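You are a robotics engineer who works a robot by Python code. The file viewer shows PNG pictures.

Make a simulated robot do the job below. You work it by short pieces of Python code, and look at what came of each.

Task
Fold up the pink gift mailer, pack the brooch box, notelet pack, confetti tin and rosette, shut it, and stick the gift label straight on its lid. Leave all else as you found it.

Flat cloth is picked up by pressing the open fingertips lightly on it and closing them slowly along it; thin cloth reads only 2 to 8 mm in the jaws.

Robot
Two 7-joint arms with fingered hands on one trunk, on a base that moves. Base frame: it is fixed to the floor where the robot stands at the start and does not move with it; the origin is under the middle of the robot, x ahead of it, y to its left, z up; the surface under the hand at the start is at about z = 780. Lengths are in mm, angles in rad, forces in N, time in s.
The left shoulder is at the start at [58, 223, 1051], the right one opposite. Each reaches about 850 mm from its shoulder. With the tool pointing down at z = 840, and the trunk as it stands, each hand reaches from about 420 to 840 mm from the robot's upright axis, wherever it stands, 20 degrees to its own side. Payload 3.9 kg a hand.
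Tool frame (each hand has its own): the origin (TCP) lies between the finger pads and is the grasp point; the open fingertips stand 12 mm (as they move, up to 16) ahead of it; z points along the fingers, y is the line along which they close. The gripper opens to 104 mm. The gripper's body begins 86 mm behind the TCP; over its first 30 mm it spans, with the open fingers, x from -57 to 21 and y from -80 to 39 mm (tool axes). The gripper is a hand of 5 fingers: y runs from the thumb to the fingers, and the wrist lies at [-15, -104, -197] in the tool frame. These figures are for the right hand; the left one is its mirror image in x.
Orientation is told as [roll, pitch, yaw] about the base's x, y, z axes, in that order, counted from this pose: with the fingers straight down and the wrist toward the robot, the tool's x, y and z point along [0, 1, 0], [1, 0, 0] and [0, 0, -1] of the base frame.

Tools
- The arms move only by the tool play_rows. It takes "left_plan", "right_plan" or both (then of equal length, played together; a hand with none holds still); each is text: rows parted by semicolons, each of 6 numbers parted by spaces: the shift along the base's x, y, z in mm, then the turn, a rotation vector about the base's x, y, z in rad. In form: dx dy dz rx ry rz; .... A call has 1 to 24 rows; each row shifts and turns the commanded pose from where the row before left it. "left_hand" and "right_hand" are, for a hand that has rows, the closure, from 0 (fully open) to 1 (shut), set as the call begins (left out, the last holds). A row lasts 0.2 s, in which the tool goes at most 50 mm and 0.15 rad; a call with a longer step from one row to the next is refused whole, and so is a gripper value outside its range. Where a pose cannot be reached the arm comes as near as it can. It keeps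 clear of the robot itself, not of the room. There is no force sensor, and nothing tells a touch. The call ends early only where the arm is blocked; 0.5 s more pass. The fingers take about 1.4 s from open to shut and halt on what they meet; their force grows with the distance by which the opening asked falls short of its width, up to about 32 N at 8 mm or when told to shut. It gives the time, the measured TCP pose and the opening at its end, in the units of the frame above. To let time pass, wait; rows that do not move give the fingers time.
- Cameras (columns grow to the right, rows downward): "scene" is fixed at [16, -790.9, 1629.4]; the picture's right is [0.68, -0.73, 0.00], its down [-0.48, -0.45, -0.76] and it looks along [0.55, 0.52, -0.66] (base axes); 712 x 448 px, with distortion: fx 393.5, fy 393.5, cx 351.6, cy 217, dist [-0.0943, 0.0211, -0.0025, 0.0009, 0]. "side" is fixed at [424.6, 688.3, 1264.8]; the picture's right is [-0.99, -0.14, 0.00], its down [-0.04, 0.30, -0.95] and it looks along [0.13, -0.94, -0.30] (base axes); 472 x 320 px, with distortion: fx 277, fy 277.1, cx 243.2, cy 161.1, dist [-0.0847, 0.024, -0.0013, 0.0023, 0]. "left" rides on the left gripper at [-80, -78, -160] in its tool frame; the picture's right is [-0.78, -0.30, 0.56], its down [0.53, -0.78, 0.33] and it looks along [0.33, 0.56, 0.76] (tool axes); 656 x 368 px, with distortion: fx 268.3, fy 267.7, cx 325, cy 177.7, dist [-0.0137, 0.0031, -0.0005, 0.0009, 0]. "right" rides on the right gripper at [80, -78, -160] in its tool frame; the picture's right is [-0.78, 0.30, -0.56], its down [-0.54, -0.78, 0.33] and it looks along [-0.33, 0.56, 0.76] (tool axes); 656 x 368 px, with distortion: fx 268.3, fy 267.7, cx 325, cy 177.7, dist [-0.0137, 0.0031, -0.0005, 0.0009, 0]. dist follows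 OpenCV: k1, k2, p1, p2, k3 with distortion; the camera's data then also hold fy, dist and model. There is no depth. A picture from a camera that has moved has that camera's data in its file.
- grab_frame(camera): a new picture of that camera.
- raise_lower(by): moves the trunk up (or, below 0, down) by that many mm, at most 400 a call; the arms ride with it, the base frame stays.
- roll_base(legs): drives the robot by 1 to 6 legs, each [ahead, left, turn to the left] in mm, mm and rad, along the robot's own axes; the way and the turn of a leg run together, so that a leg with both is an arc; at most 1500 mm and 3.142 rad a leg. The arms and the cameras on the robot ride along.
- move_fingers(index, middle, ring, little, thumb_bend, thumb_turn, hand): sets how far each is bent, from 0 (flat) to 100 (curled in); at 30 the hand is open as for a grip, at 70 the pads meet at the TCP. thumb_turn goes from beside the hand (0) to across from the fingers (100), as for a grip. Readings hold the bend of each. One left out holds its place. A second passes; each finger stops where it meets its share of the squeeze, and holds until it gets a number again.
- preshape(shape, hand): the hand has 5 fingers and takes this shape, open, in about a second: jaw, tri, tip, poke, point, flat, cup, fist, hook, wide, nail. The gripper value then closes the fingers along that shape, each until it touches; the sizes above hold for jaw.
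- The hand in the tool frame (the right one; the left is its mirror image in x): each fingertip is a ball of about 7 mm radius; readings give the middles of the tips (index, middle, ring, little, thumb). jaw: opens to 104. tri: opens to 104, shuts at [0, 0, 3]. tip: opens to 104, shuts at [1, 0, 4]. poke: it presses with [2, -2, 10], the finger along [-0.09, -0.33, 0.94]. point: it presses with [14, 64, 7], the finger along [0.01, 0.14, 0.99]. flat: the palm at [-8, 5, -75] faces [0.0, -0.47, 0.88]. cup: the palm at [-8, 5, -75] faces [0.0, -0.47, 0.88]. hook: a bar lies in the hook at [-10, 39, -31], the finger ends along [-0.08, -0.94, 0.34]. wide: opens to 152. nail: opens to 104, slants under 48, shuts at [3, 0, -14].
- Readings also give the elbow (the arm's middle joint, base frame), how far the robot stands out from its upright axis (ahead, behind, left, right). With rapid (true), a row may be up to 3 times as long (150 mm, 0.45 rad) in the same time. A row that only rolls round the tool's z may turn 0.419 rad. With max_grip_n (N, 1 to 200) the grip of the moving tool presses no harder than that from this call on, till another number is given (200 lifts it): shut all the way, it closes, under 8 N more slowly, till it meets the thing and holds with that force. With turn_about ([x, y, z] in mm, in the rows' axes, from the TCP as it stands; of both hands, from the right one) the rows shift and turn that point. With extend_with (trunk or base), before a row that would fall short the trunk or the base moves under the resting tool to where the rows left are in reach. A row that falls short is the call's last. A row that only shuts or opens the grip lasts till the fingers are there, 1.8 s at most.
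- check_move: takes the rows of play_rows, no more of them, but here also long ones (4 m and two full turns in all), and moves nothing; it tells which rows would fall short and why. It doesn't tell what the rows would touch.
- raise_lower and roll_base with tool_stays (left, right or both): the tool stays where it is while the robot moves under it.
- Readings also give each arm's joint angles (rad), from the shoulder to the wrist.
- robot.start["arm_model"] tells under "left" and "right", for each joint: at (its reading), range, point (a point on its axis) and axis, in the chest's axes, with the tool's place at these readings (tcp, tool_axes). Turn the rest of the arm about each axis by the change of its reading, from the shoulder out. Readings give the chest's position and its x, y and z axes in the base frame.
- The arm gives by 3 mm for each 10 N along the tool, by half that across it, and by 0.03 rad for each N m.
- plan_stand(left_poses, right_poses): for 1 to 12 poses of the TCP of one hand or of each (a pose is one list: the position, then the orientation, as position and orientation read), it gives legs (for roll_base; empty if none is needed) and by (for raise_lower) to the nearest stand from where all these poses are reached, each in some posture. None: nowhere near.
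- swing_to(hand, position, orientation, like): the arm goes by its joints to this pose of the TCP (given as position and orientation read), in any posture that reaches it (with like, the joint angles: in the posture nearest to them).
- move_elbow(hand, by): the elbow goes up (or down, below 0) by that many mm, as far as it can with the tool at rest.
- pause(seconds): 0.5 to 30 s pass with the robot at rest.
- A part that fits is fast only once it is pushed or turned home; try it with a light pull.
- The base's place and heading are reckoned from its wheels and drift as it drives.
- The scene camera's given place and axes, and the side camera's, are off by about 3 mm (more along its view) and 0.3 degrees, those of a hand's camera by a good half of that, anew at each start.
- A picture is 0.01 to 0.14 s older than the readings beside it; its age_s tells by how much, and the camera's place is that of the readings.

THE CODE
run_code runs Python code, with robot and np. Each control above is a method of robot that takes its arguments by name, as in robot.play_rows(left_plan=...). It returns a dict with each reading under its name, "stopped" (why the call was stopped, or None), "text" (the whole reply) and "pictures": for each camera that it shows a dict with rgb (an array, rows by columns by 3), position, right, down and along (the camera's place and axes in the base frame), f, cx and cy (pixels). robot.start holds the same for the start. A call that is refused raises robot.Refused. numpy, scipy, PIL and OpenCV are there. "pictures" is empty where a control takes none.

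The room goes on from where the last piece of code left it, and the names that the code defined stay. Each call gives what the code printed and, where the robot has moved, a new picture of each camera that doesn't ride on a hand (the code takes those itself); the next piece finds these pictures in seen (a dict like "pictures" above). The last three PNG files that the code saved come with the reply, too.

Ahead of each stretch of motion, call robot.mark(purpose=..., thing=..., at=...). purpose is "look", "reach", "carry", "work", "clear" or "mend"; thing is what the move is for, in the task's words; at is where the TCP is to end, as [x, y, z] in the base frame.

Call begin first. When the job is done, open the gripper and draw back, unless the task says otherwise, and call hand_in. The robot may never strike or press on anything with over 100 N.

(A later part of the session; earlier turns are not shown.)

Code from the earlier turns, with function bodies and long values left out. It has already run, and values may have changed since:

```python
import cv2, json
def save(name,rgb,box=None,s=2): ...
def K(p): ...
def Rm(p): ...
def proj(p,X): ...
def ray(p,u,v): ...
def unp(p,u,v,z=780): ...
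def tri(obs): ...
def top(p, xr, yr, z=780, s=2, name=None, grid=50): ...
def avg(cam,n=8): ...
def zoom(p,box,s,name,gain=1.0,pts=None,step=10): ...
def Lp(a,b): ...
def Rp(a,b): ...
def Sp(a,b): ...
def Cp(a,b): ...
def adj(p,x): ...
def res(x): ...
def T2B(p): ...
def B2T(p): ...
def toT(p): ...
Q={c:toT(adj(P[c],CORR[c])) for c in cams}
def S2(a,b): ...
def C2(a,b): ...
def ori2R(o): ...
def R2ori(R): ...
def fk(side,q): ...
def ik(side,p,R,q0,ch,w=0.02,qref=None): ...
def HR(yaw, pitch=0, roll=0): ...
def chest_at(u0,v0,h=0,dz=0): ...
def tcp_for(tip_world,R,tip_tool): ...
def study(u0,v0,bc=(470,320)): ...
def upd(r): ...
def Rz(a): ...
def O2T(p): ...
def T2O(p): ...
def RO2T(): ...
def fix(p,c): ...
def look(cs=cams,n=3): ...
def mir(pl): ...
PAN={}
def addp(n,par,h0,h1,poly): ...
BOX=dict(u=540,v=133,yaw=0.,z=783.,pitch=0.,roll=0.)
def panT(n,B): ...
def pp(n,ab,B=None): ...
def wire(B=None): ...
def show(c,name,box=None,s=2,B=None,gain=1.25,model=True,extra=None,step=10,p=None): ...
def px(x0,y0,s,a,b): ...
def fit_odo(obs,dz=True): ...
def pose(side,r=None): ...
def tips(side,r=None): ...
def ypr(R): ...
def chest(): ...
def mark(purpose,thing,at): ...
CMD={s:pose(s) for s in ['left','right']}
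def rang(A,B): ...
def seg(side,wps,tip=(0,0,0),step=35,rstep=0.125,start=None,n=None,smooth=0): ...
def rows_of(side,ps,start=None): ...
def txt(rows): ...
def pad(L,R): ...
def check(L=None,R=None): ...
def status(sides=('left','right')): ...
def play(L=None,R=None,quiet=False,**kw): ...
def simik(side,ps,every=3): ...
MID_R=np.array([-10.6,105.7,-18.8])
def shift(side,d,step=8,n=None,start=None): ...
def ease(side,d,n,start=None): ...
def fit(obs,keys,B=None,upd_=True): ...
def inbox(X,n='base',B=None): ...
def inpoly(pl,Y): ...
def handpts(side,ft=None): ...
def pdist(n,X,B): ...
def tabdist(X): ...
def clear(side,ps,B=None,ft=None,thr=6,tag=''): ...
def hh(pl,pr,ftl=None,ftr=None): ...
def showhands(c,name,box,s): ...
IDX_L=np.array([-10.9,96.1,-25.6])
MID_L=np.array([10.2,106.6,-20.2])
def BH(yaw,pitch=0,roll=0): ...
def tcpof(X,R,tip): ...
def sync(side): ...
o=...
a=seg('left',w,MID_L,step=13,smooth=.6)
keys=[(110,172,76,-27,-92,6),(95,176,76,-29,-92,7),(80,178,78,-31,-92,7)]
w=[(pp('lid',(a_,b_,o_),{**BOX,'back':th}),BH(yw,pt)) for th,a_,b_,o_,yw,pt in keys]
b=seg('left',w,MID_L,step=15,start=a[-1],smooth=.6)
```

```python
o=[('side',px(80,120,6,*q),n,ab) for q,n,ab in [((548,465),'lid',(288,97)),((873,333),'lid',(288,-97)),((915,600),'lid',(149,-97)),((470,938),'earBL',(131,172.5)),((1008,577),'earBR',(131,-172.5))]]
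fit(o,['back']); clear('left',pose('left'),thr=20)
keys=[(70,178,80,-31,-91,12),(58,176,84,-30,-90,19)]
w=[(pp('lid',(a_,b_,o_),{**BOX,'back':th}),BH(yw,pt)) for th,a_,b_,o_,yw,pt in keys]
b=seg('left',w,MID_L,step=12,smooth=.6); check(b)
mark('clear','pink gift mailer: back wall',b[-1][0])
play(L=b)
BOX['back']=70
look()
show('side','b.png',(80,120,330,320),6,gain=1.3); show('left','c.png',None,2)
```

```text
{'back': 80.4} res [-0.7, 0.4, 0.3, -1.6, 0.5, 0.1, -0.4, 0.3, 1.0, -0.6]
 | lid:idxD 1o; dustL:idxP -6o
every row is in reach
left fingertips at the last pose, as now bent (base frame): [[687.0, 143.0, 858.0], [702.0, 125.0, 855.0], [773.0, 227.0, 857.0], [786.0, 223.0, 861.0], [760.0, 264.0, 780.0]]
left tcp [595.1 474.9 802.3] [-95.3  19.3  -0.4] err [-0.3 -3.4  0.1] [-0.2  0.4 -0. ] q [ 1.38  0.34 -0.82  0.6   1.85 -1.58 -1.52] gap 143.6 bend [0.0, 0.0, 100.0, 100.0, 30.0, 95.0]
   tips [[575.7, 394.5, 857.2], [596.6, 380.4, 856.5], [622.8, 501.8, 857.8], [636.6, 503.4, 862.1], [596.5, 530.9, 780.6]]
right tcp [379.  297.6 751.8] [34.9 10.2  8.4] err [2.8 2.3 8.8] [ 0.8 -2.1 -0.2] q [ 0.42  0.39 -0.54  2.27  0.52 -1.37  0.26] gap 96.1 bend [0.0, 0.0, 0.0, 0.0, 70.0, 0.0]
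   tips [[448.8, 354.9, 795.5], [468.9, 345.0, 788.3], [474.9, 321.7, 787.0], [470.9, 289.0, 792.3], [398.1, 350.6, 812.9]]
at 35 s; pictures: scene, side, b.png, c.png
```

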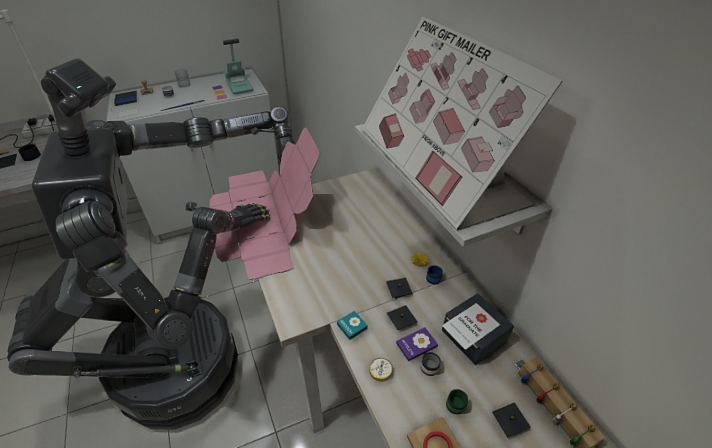

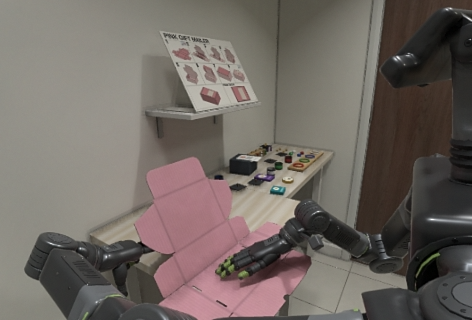

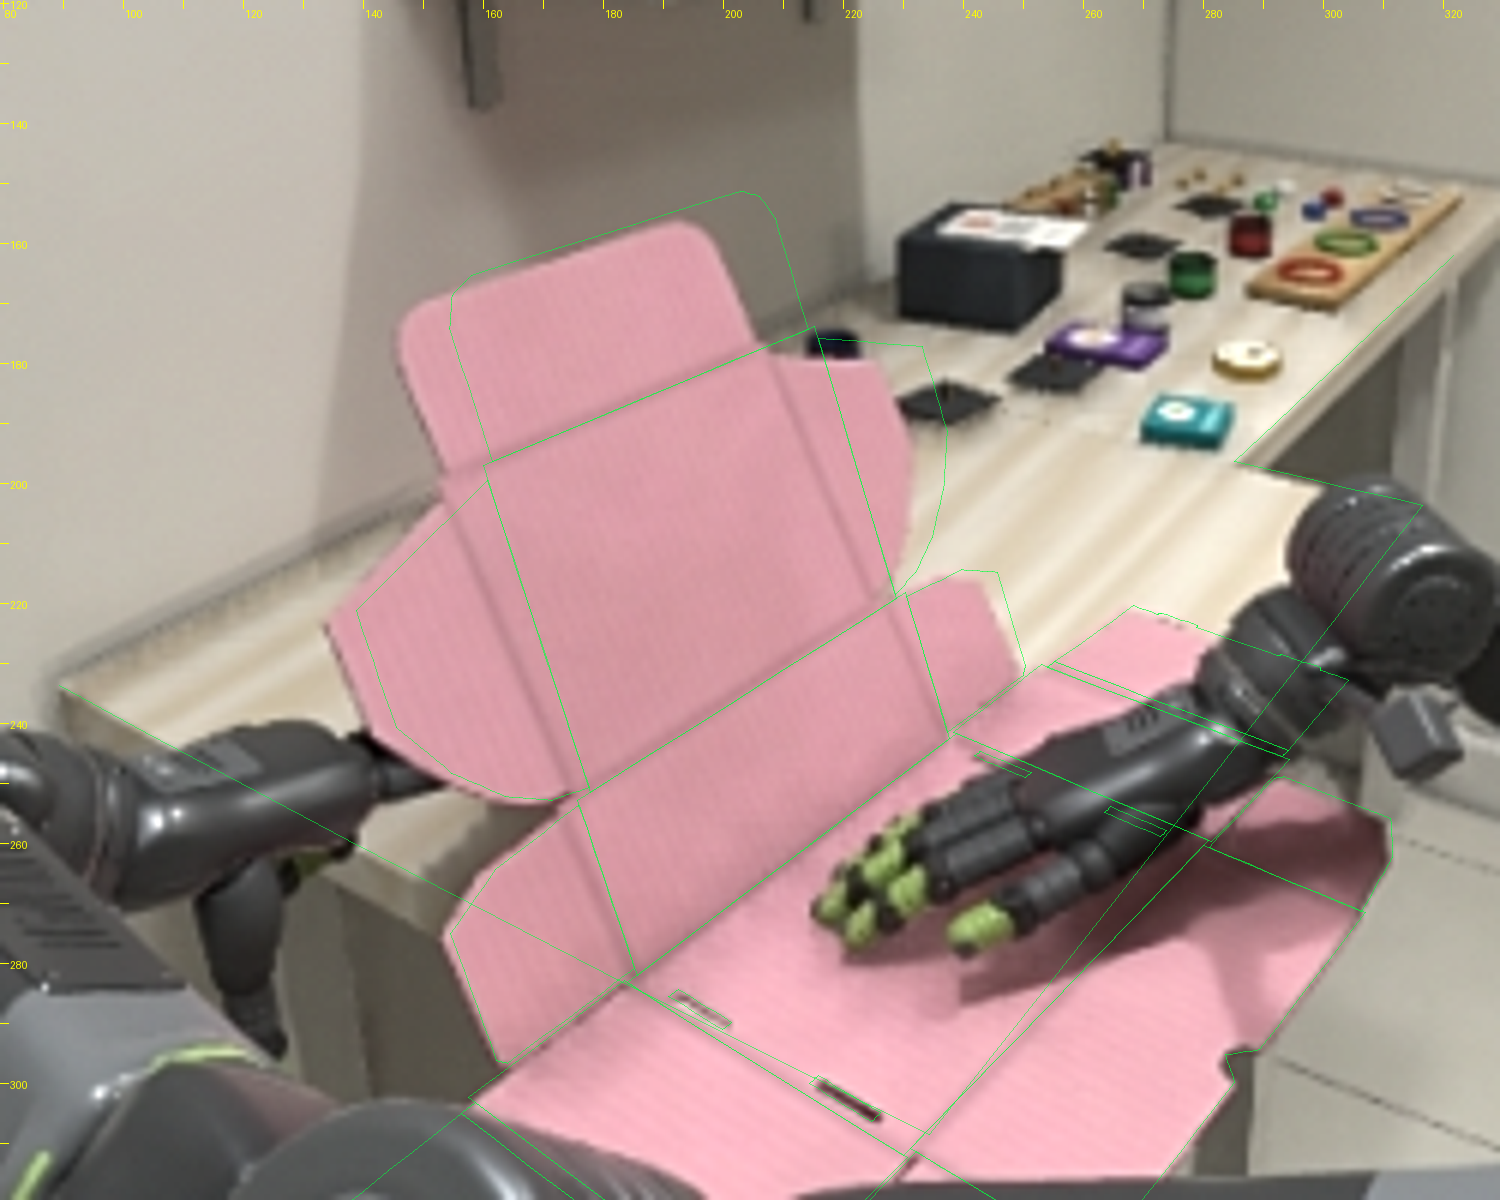

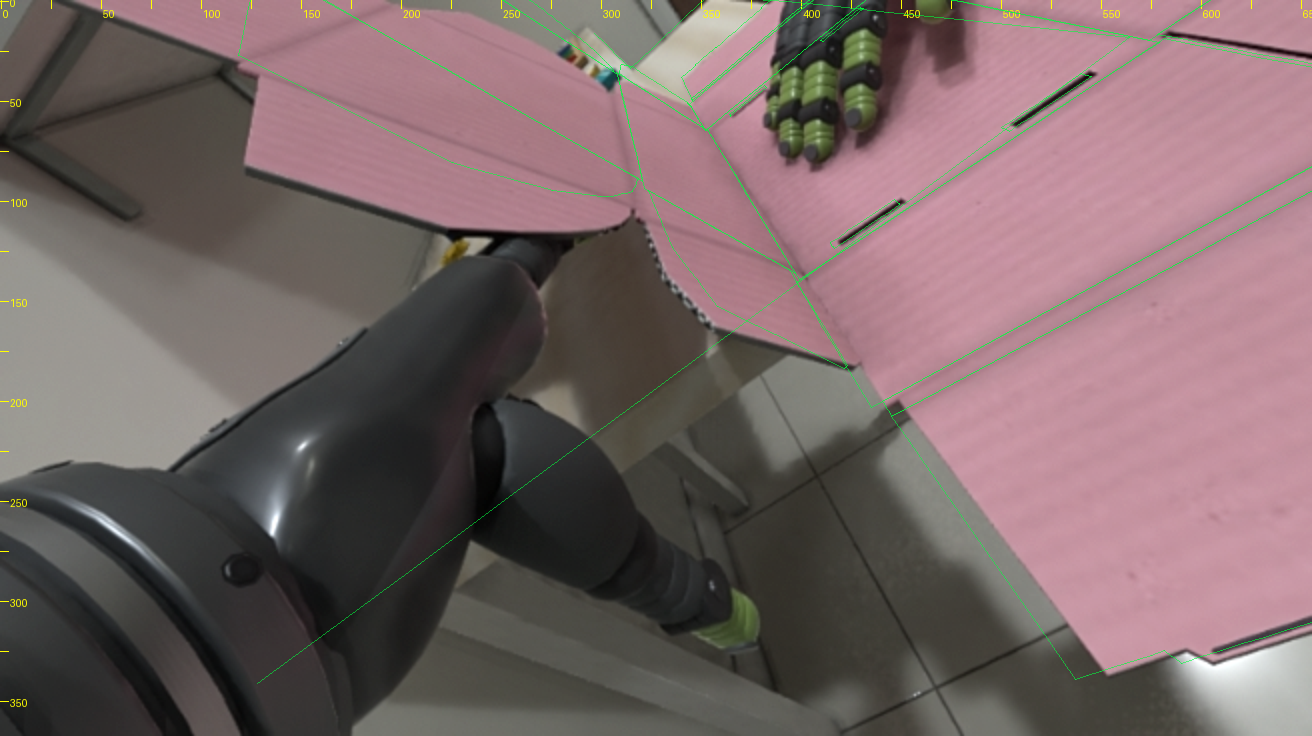

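```python
o=[('side',px(80,120,6,*q),n,ab) for q,n,ab in [((441,477),'lid',(288,97)),((766,343),'lid',(288,-97)),((443,935),'earBL',(131,172.5)),((978,577),'earBR',(131,-172.5)),((327,625),'dustL',(257,166)),((875,361),'dustR',(257,-166))]]
o+=[('left',px(0,0,2,*q),n,ab) for q,n,ab in [((246,170),'dustL',(257,166)),((634,212),'lid',(149,97)),((708,326),'earBL',(131,172.5))]]
fit(o,['back','lid','dustL','dustR','earBL']); clear('left',pose('left'),thr=20)
print(inbox(tips('left'),'lid').round(0))
show('left','c.png',(180,60,420,220),6,model=False,gain=1.8); show('side','b.png',(110,210,200,300),12,gain=1.5,model=False); show('scene','a.png',(240,100,340,200),10,gain=1.5,model=False)
```

```text
{'back': 59.9, 'lid': 1.7, 'dustL': 2.2, 'dustR': -4.6, 'earBL': 2.6} res [-0.4, 0.1, 0.3, -0.4, -0.4, -0.5, 0.8, -0.4, -0.9, -1.5, -0.1, -0.1, -7.1, -0.0, -3.1, -0.2, -2.0, -0.6]
 | back:idxD 13o; lid:idxD 6o; earBL:idxD 15o; dustL:idxP 0o
[[165.  93. -14.]
 [175.  81. -34.]
 [183. 204. -46.]
 [193. 207. -56.]
 [101. 231. -58.]]
at 35 s; pictures: c.png, b.png, a.png
```

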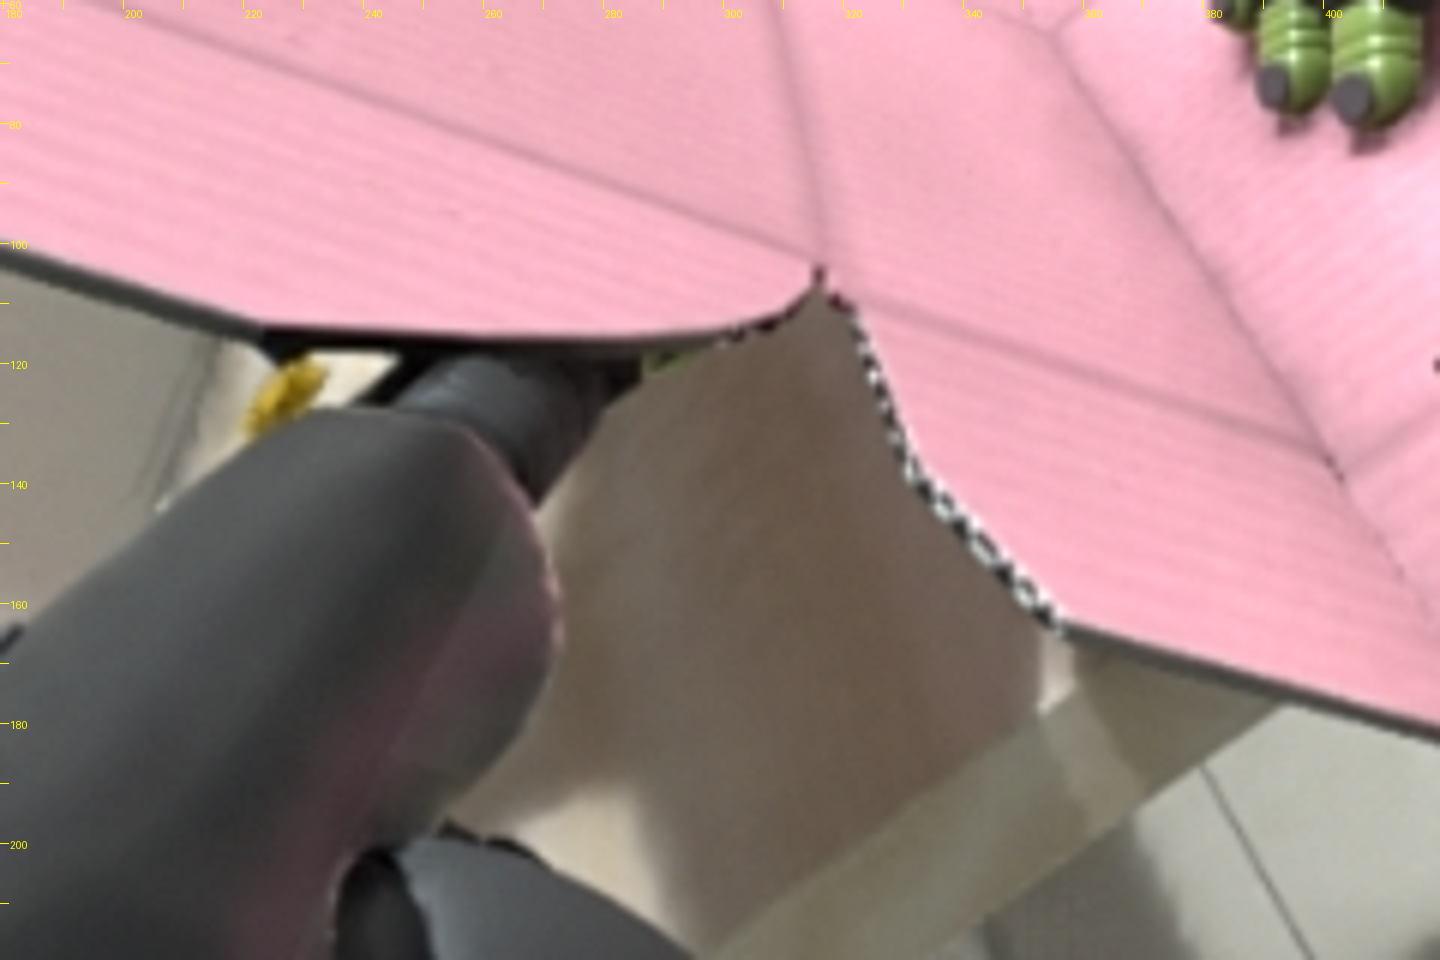

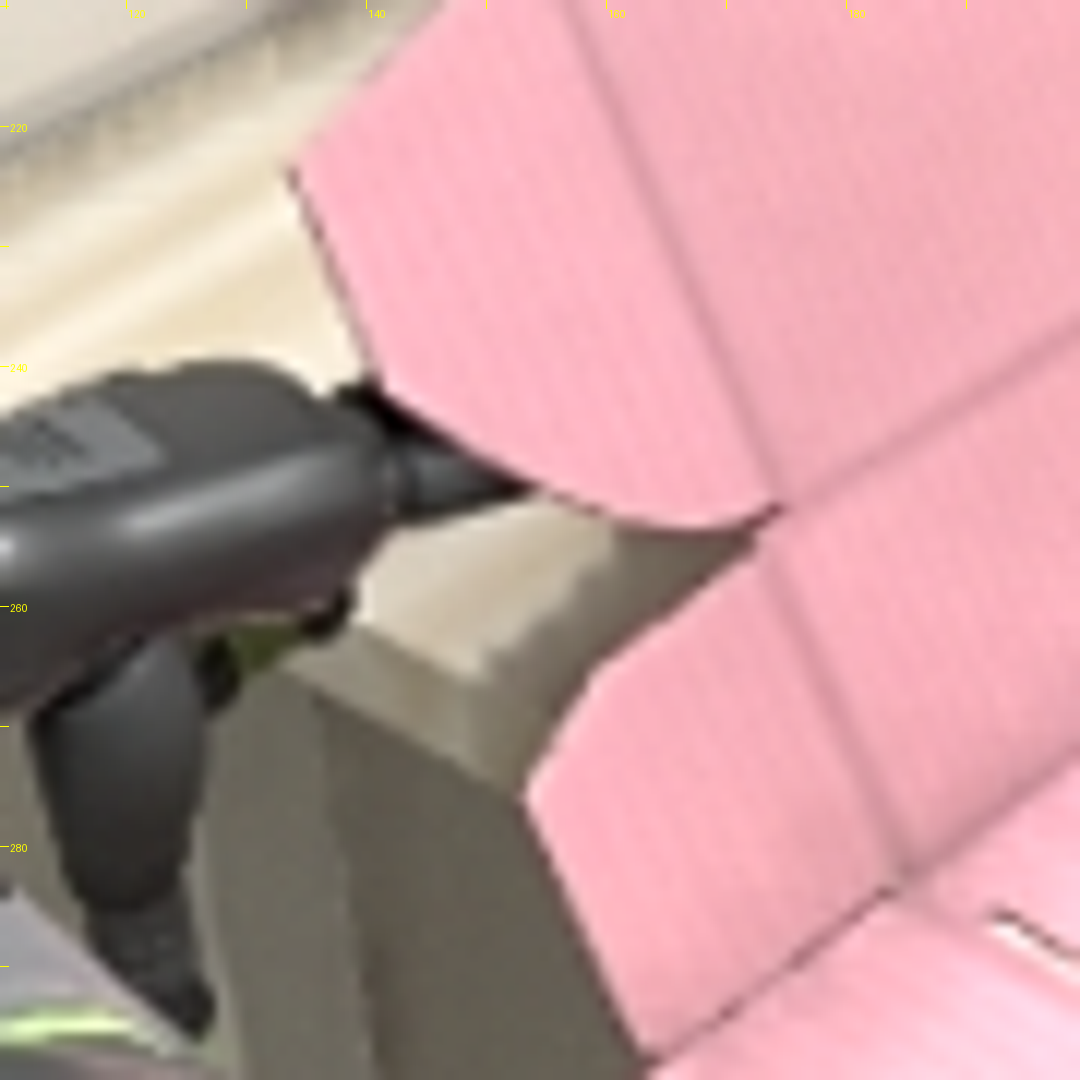

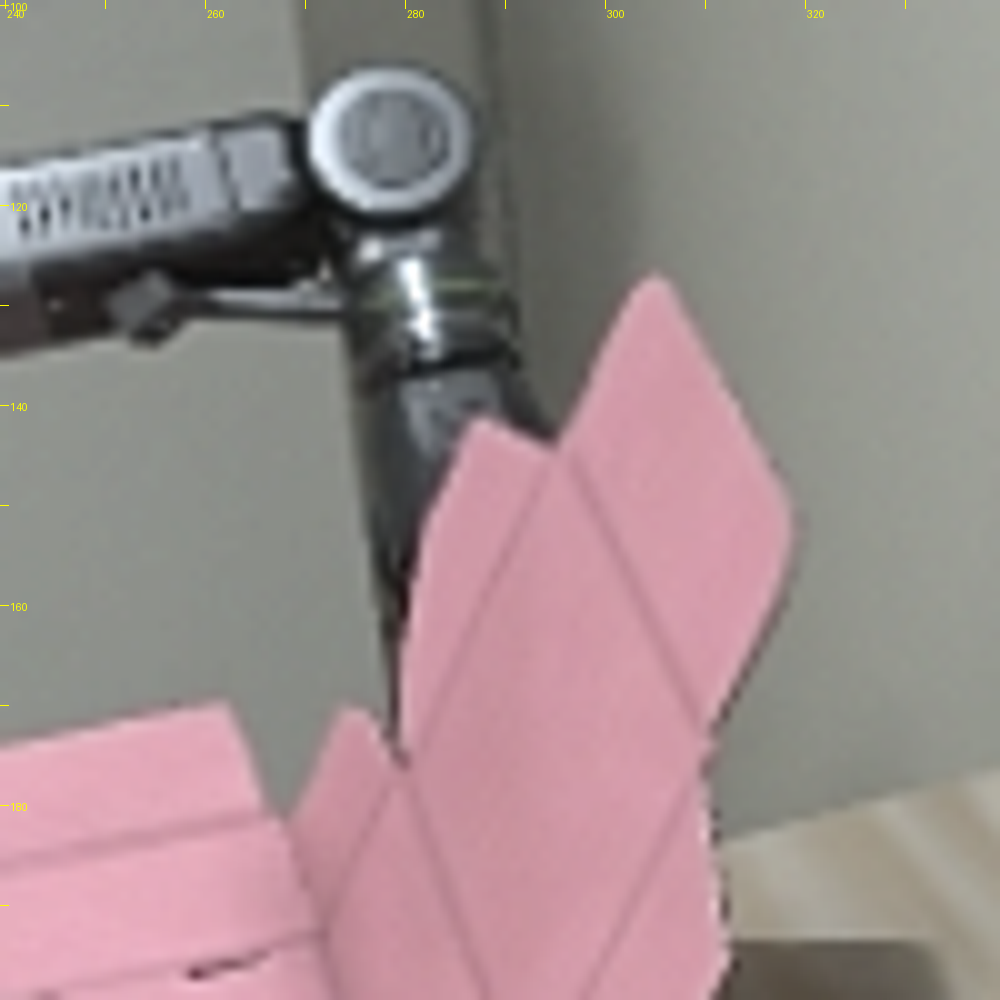

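```python
BOX.update(lid=0,dustL=2,dustR=0,earBL=0)
p0,Rr=CMD['right']; t0=p0+Rr@MID_R
g=pp('base',(18,-205))
aR=seg('right',[(t0+[0,0,26],Rr),([g[0],g[1],t0[2]+28],Rr),([g[0],g[1],t0[2]-2],Rr)],MID_R,step=28,smooth=0.7)
for th in (120,140,162): clear('right',aR[-1],{**BOX,'back':th},thr=12,tag='R %d'%th)
sync('left')
keys=[(75,170,86,-91,15),(90,170,82,-92,9),(110,170,80,-92,5),(130,170,80,-91,0),(147,170,80,-90,-5),(161,170,80,-90,-9)]
w=[(pp('lid',(a_,b_,-8.5),{**BOX,'back':th}),BH(yw,pt)) for th,a_,b_,yw,pt in keys]
for k,x in zip(keys,w): clear('left',tcpof(*x,IDX_L),{**BOX,'back':k[0]},tag=str(k[0]),thr=10)
aL=seg('left',w,IDX_L,step=15,smooth=.6)
back=[(pp('lid',(170,82,-8.5),{**BOX,'back':th}),BH(yw,pt)) for th,yw,pt in [(140,-90,-3),(120,-91,2),(100,-92,6),(85,-92,9),(74,-92,12)]]
bL=seg('left',back,IDX_L,step=18,smooth=.6,start=aL[-1])
check(R=aR); check(aL+bL)
```

```text
R 120 | outR:idxTIP 2o; spR:idxTIP -4o; inR:midD -8o; TABLE:midD -8
R 140 | outR:idxTIP 2o; spR:idxTIP -4o; inR:midD -8o; TABLE:midD -8
R 162 | outR:idxTIP 2o; spR:idxTIP -4o; inR:midD -8o; TABLE:midD -8
75 | lid:idxD -1o; dustL:idxP -6o
90 | lid:idxD -1o; dustL:idxP -1o
110 | lid:idxTIP -1o; dustL:idxD 1o
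130 | lid:idxTIP -1o; dustL:idxD 4o
147 | back:midTIP 7o; lid:idxTIP -1o; dustL:idxD 6o
161 | back:midTIP 1o; lid:idxTIP -0o; dustL:idxD 8o
every row is in reach
right fingertips at the last pose, as now bent (base frame): [[434.0, -48.0, 782.0], [449.0, -66.0, 776.0], [446.0, -89.0, 775.0], [429.0, -118.0, 780.0], [386.0, -33.0, 803.0]]
every row is in reach
left fingertips at the last pose, as now bent (base frame): [[662.0, 147.0, 875.0], [675.0, 127.0, 872.0], [749.0, 225.0, 888.0], [762.0, 220.0, 893.0], [742.0, 270.0, 815.0]]
at 35 s; pictures: scene, side
```

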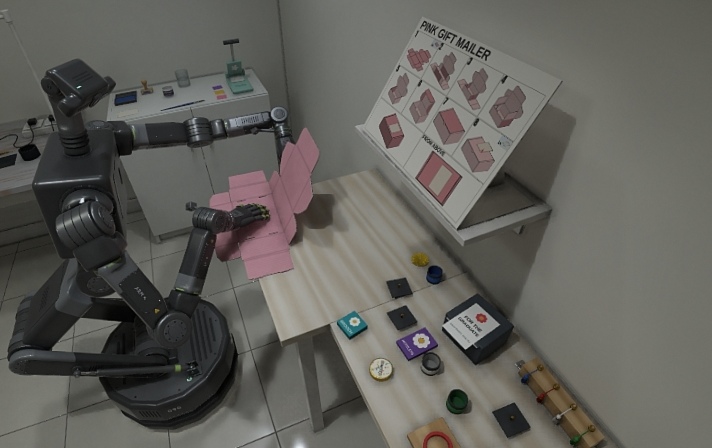

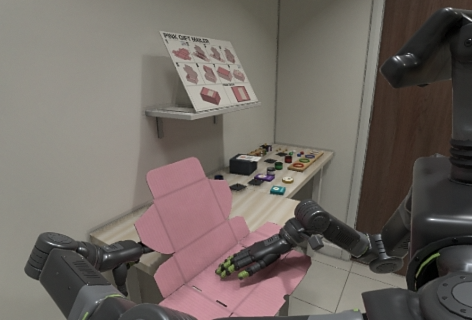

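```python
mark('reach','pink gift mailer: hold the right flap',aR[-1][0])
play(R=aR)
mark('work','pink gift mailer: back wall',aL[-1][0])
play(L=aL+[aL[-1]]*3)
BOX['back']=160
look(['side','scene','left'],2); Qh=dict(Q); show('scene','a.png',(140,100,400,330),5,gain=1.3)
play(L=bL)
BOX['back']=90
look()
show('side','b.png',(80,120,330,320),6,gain=1.3); show('left','c.png',None,2)
```

```text
left tcp [594.7 474.8 802.4] [-95.3  19.   -0.3] err [-0.4 -0.2  0.1] [0.  0.3 0. ] q [ 1.39  0.34 -0.82  0.59  1.85 -1.58 -1.52] gap 143.6 bend [0.0, 0.0, 100.0, 100.0, 30.0, 95.0]
   tips [[575.4, 394.1, 856.9], [596.3, 380.0, 856.2], [622.3, 501.4, 858.0], [636.2, 503.1, 862.4], [596.1, 530.8, 780.9]]
right tcp [342.8  60.  748.5] [35.1  9.6  8.6] err [-1.5 -0.8  7.5] [ 0.6 -1.5  0. ] q [-0.11  0.82  0.27  2.22  1.28 -1.16 -0.27] gap 96.1 bend [0.0, 0.0, 0.0, 0.0, 70.0, 0.0]
   tips [[412.9, 117.7, 791.2], [434.5, 108.8, 787.3], [441.0, 87.1, 786.7], [435.2, 51.9, 788.0], [362.4, 113.4, 809.1]]
left tcp [445.8 496.9 814.2] [-95.1  -8.2  -0.2] err [0.1 3.8 1.3] [-0.8  0.2  0.3] q [ 1.27  0.75 -1.    1.71  1.63 -1.5  -0.8 ] gap 136.7 bend [6.0, 0.0, 100.0, 100.0, 30.0, 95.0]
   tips [[435.7, 405.5, 819.8], [446.4, 388.0, 819.0], [470.6, 495.1, 877.0], [484.2, 494.5, 882.3], [447.4, 556.6, 820.7]]
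right tcp [345.1  61.2 750.4] [35.2 10.6  8.1] err [0.7 0.5 9.4] [ 0.8 -2.6  0.1] q [-0.12  0.8   0.28  2.22  1.28 -1.16 -0.29] gap 96.1 bend [0.0, 0.0, 0.0, 0.0, 70.0, 0.0]
   tips [[414.3, 118.9, 794.6], [434.7, 109.3, 786.3], [440.4, 84.4, 786.7], [436.7, 53.1, 791.7], [363.5, 114.4, 811.6]]
left tcp [573.1 474.6 828.5] [-97.4  11.9  -0.3] err [-0.2  2.3 -2. ] [ 0.1  0.3 -0.1] q [ 1.39  0.43 -0.89  0.87  1.82 -1.57 -1.34] gap 143.6 bend [0.0, 0.0, 100.0, 100.0, 30.0, 95.0]
   tips [[550.6, 388.1, 872.3], [570.4, 374.0, 870.2], [600.8, 493.2, 887.3], [614.6, 493.7, 892.0], [576.9, 532.8, 814.1]]
right tcp [346.2  60.2 751.2] [34.9 10.8  8.1] err [ 1.8 -0.5 10.2] [ 0.9 -2.8 -0.2] q [-0.12  0.8   0.28  2.22  1.28 -1.16 -0.29] gap 96.1 bend [0.0, 0.0, 1.0, 0.0, 70.0, 0.0]
   tips [[415.6, 117.4, 795.7], [437.3, 105.8, 789.4], [441.0, 83.1, 788.3], [437.7, 51.5, 792.7], [364.7, 113.1, 812.6]]
at 46 s; pictures: scene, side, a.png, b.png, c.png
```

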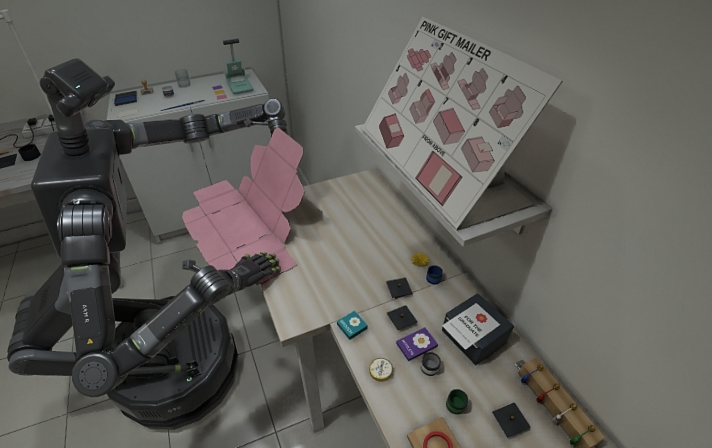

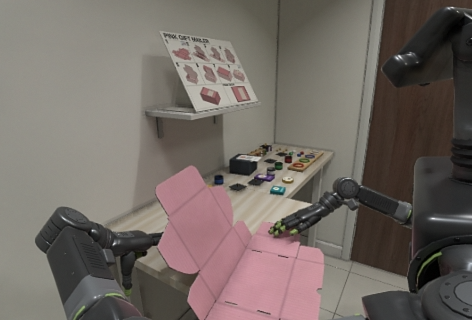

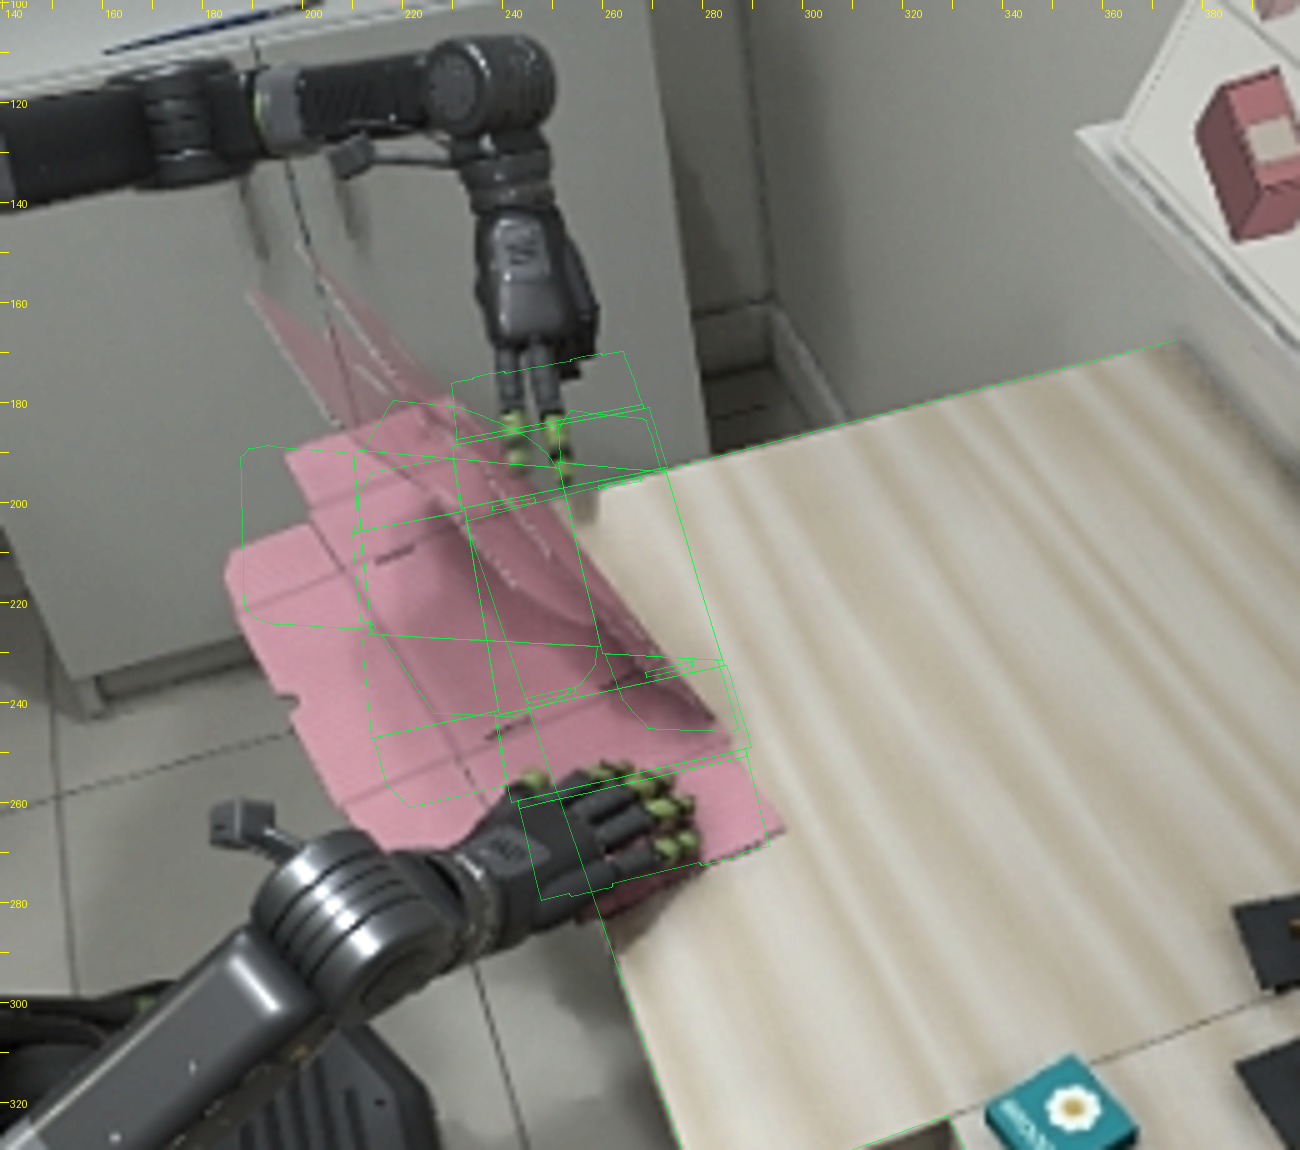

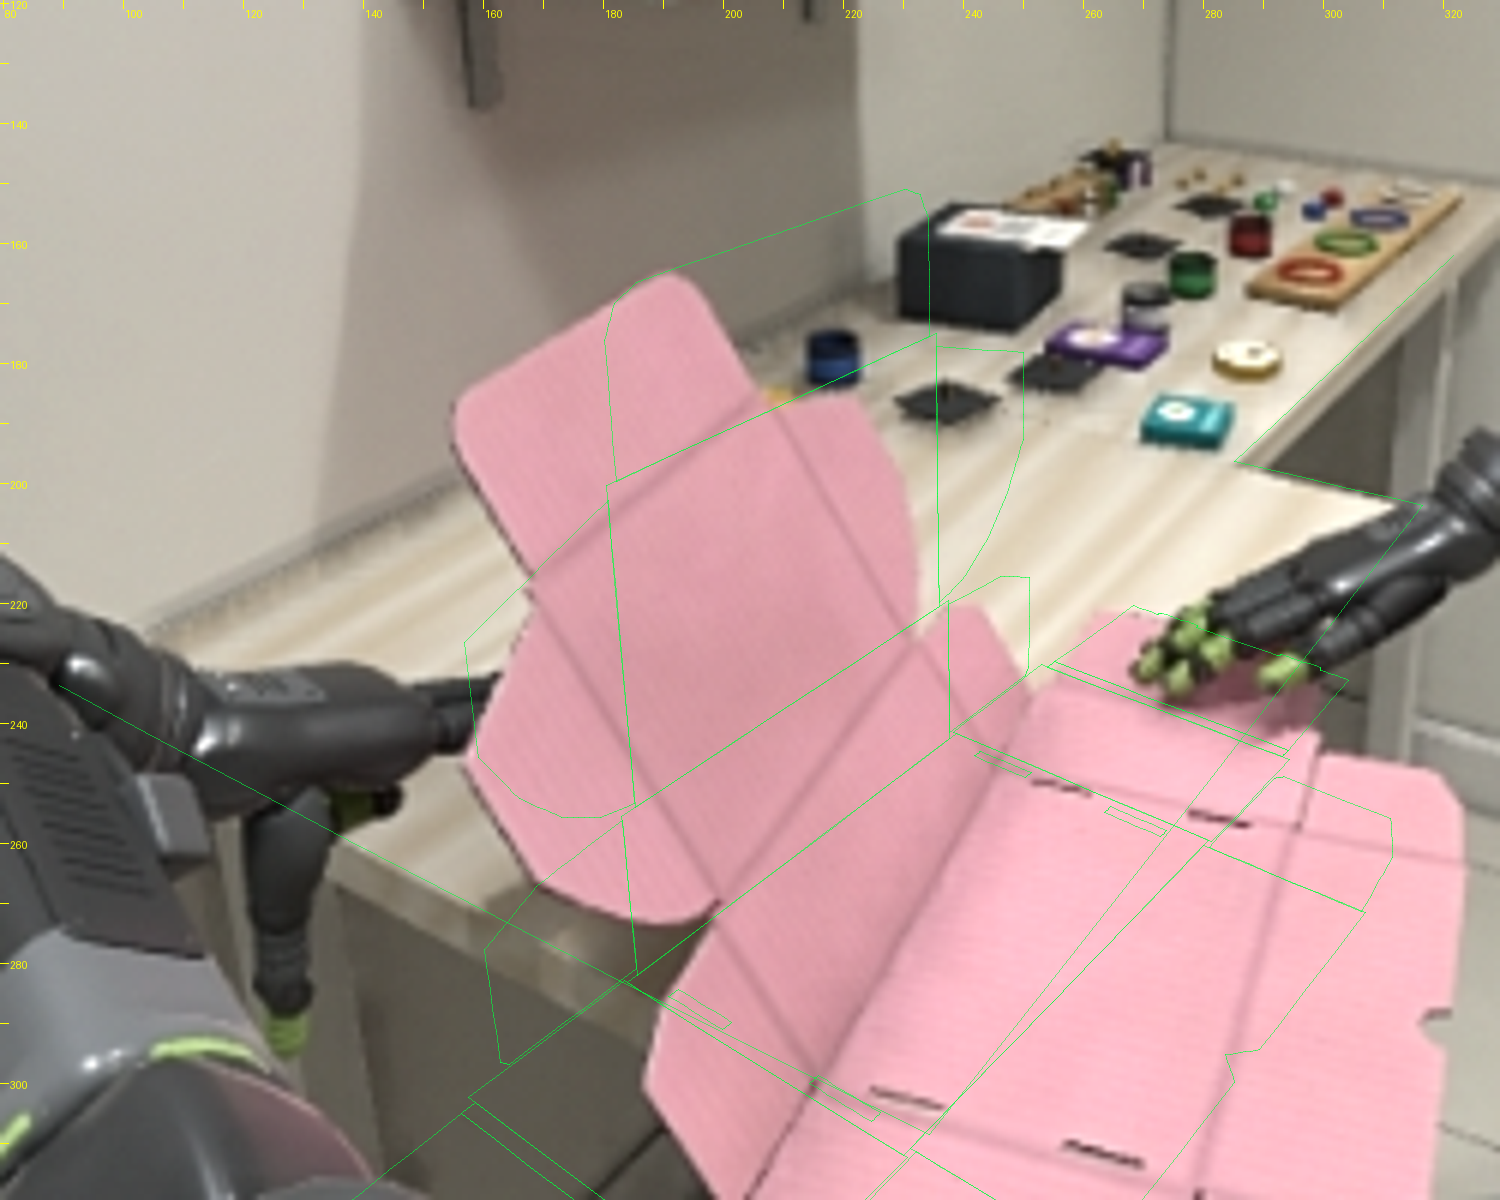

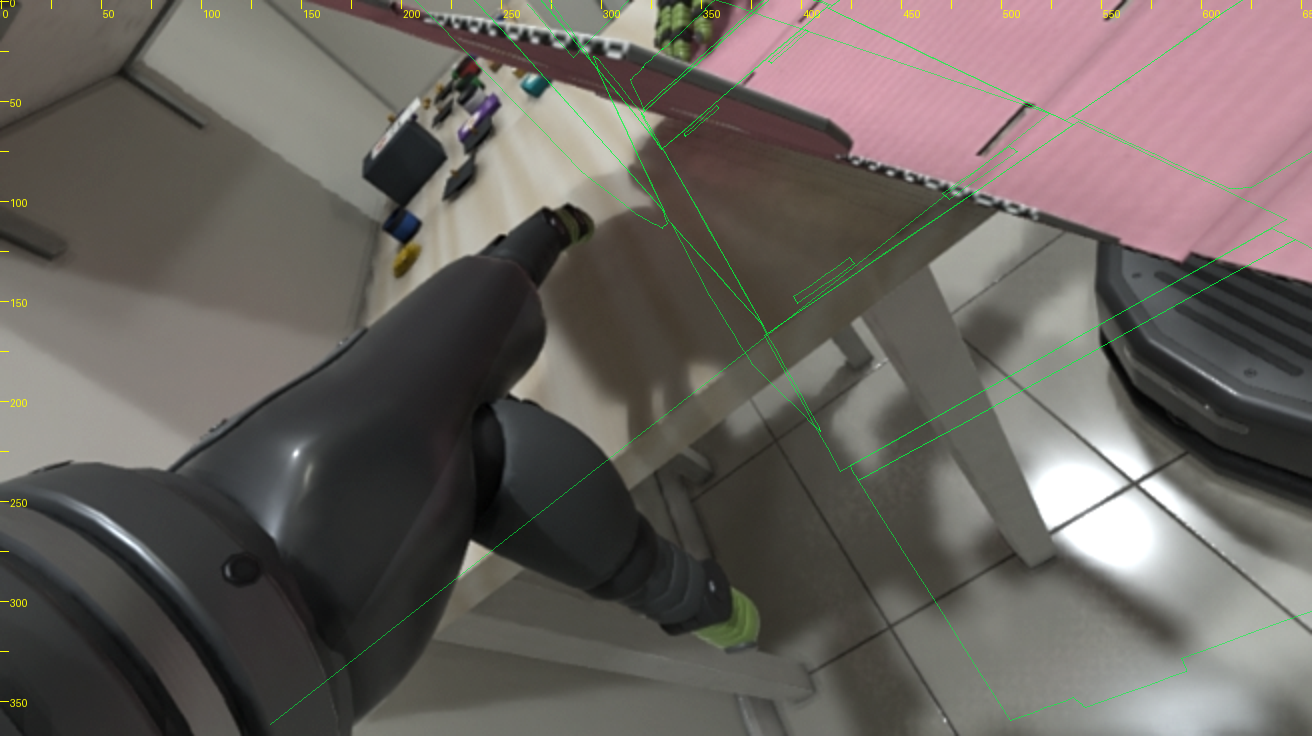

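```python
o=[('side',px(80,120,6,*q),n,ab) for q,n,ab in [((906,1098),'base',(37.5,102)),((1103,1153),'base',(-37.5,102)),((1062,788),'base',(37.5,-102)),((1220,819),'base',(-37.5,-102)),((1466,861),'front',(-149.5,-105.5)),((1096,611),'inR',(66,-269)),
 ((528,590),'lid',(288,97)),((760,392),'lid',(288,-97)),((717,903),'lid',(149,97)),((643,1080),'earBL',(131,172.5)),((466,757),'dustL',(257,166))]]
BOX.update(u=380,v=300,yaw=12,back=60)
fit(o,['u','v','yaw','back','lid','pitch','roll'])
show('side','b.png',(120,140,360,320),6,gain=1.3); show('scene','a.png',(140,100,400,330),5,gain=1.3); show('right','c.png',None,2)
def com(B=None):
    B=B or BOX; m=0; s=np.zeros(3)
    for n in PAN:
        pl=PAN[n]['poly'][:,:2].astype(np.float32); M=cv2.moments(pl); A=abs(M['m00'])
        s+=A*pp(n,(M['m10']/M['m00'],M['m01']/M['m00']),B); m+=A
    return s/m,m
print(com(),inbox(tips('right')).round(0))
```

```text
{'u': 374.0, 'v': 301.0, 'yaw': 12.3, 'back': 57.4, 'lid': 2.7, 'pitch': 0.2, 'roll': 0.6} res [0.2, 0.3, 0.4, -0.3, -0.0, -0.1, -0.3, -0.2, 0.3, -0.2, -0.1, 0.1, -0.2, -1.3, 0.4, -0.2, 0.1, -0.3, -0.0, 0.8, -0.7, 0.0]
(array([418.27033698, 310.13208185, 831.33065285]), 181069.9500579834) [[   1. -188.   15.]
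 [  20. -204.    9.]
 [  19. -227.    8.]
 [   9. -257.   12.]
 [ -49. -181.   31.]]
at 46 s; pictures: b.png, a.png, c.png
```

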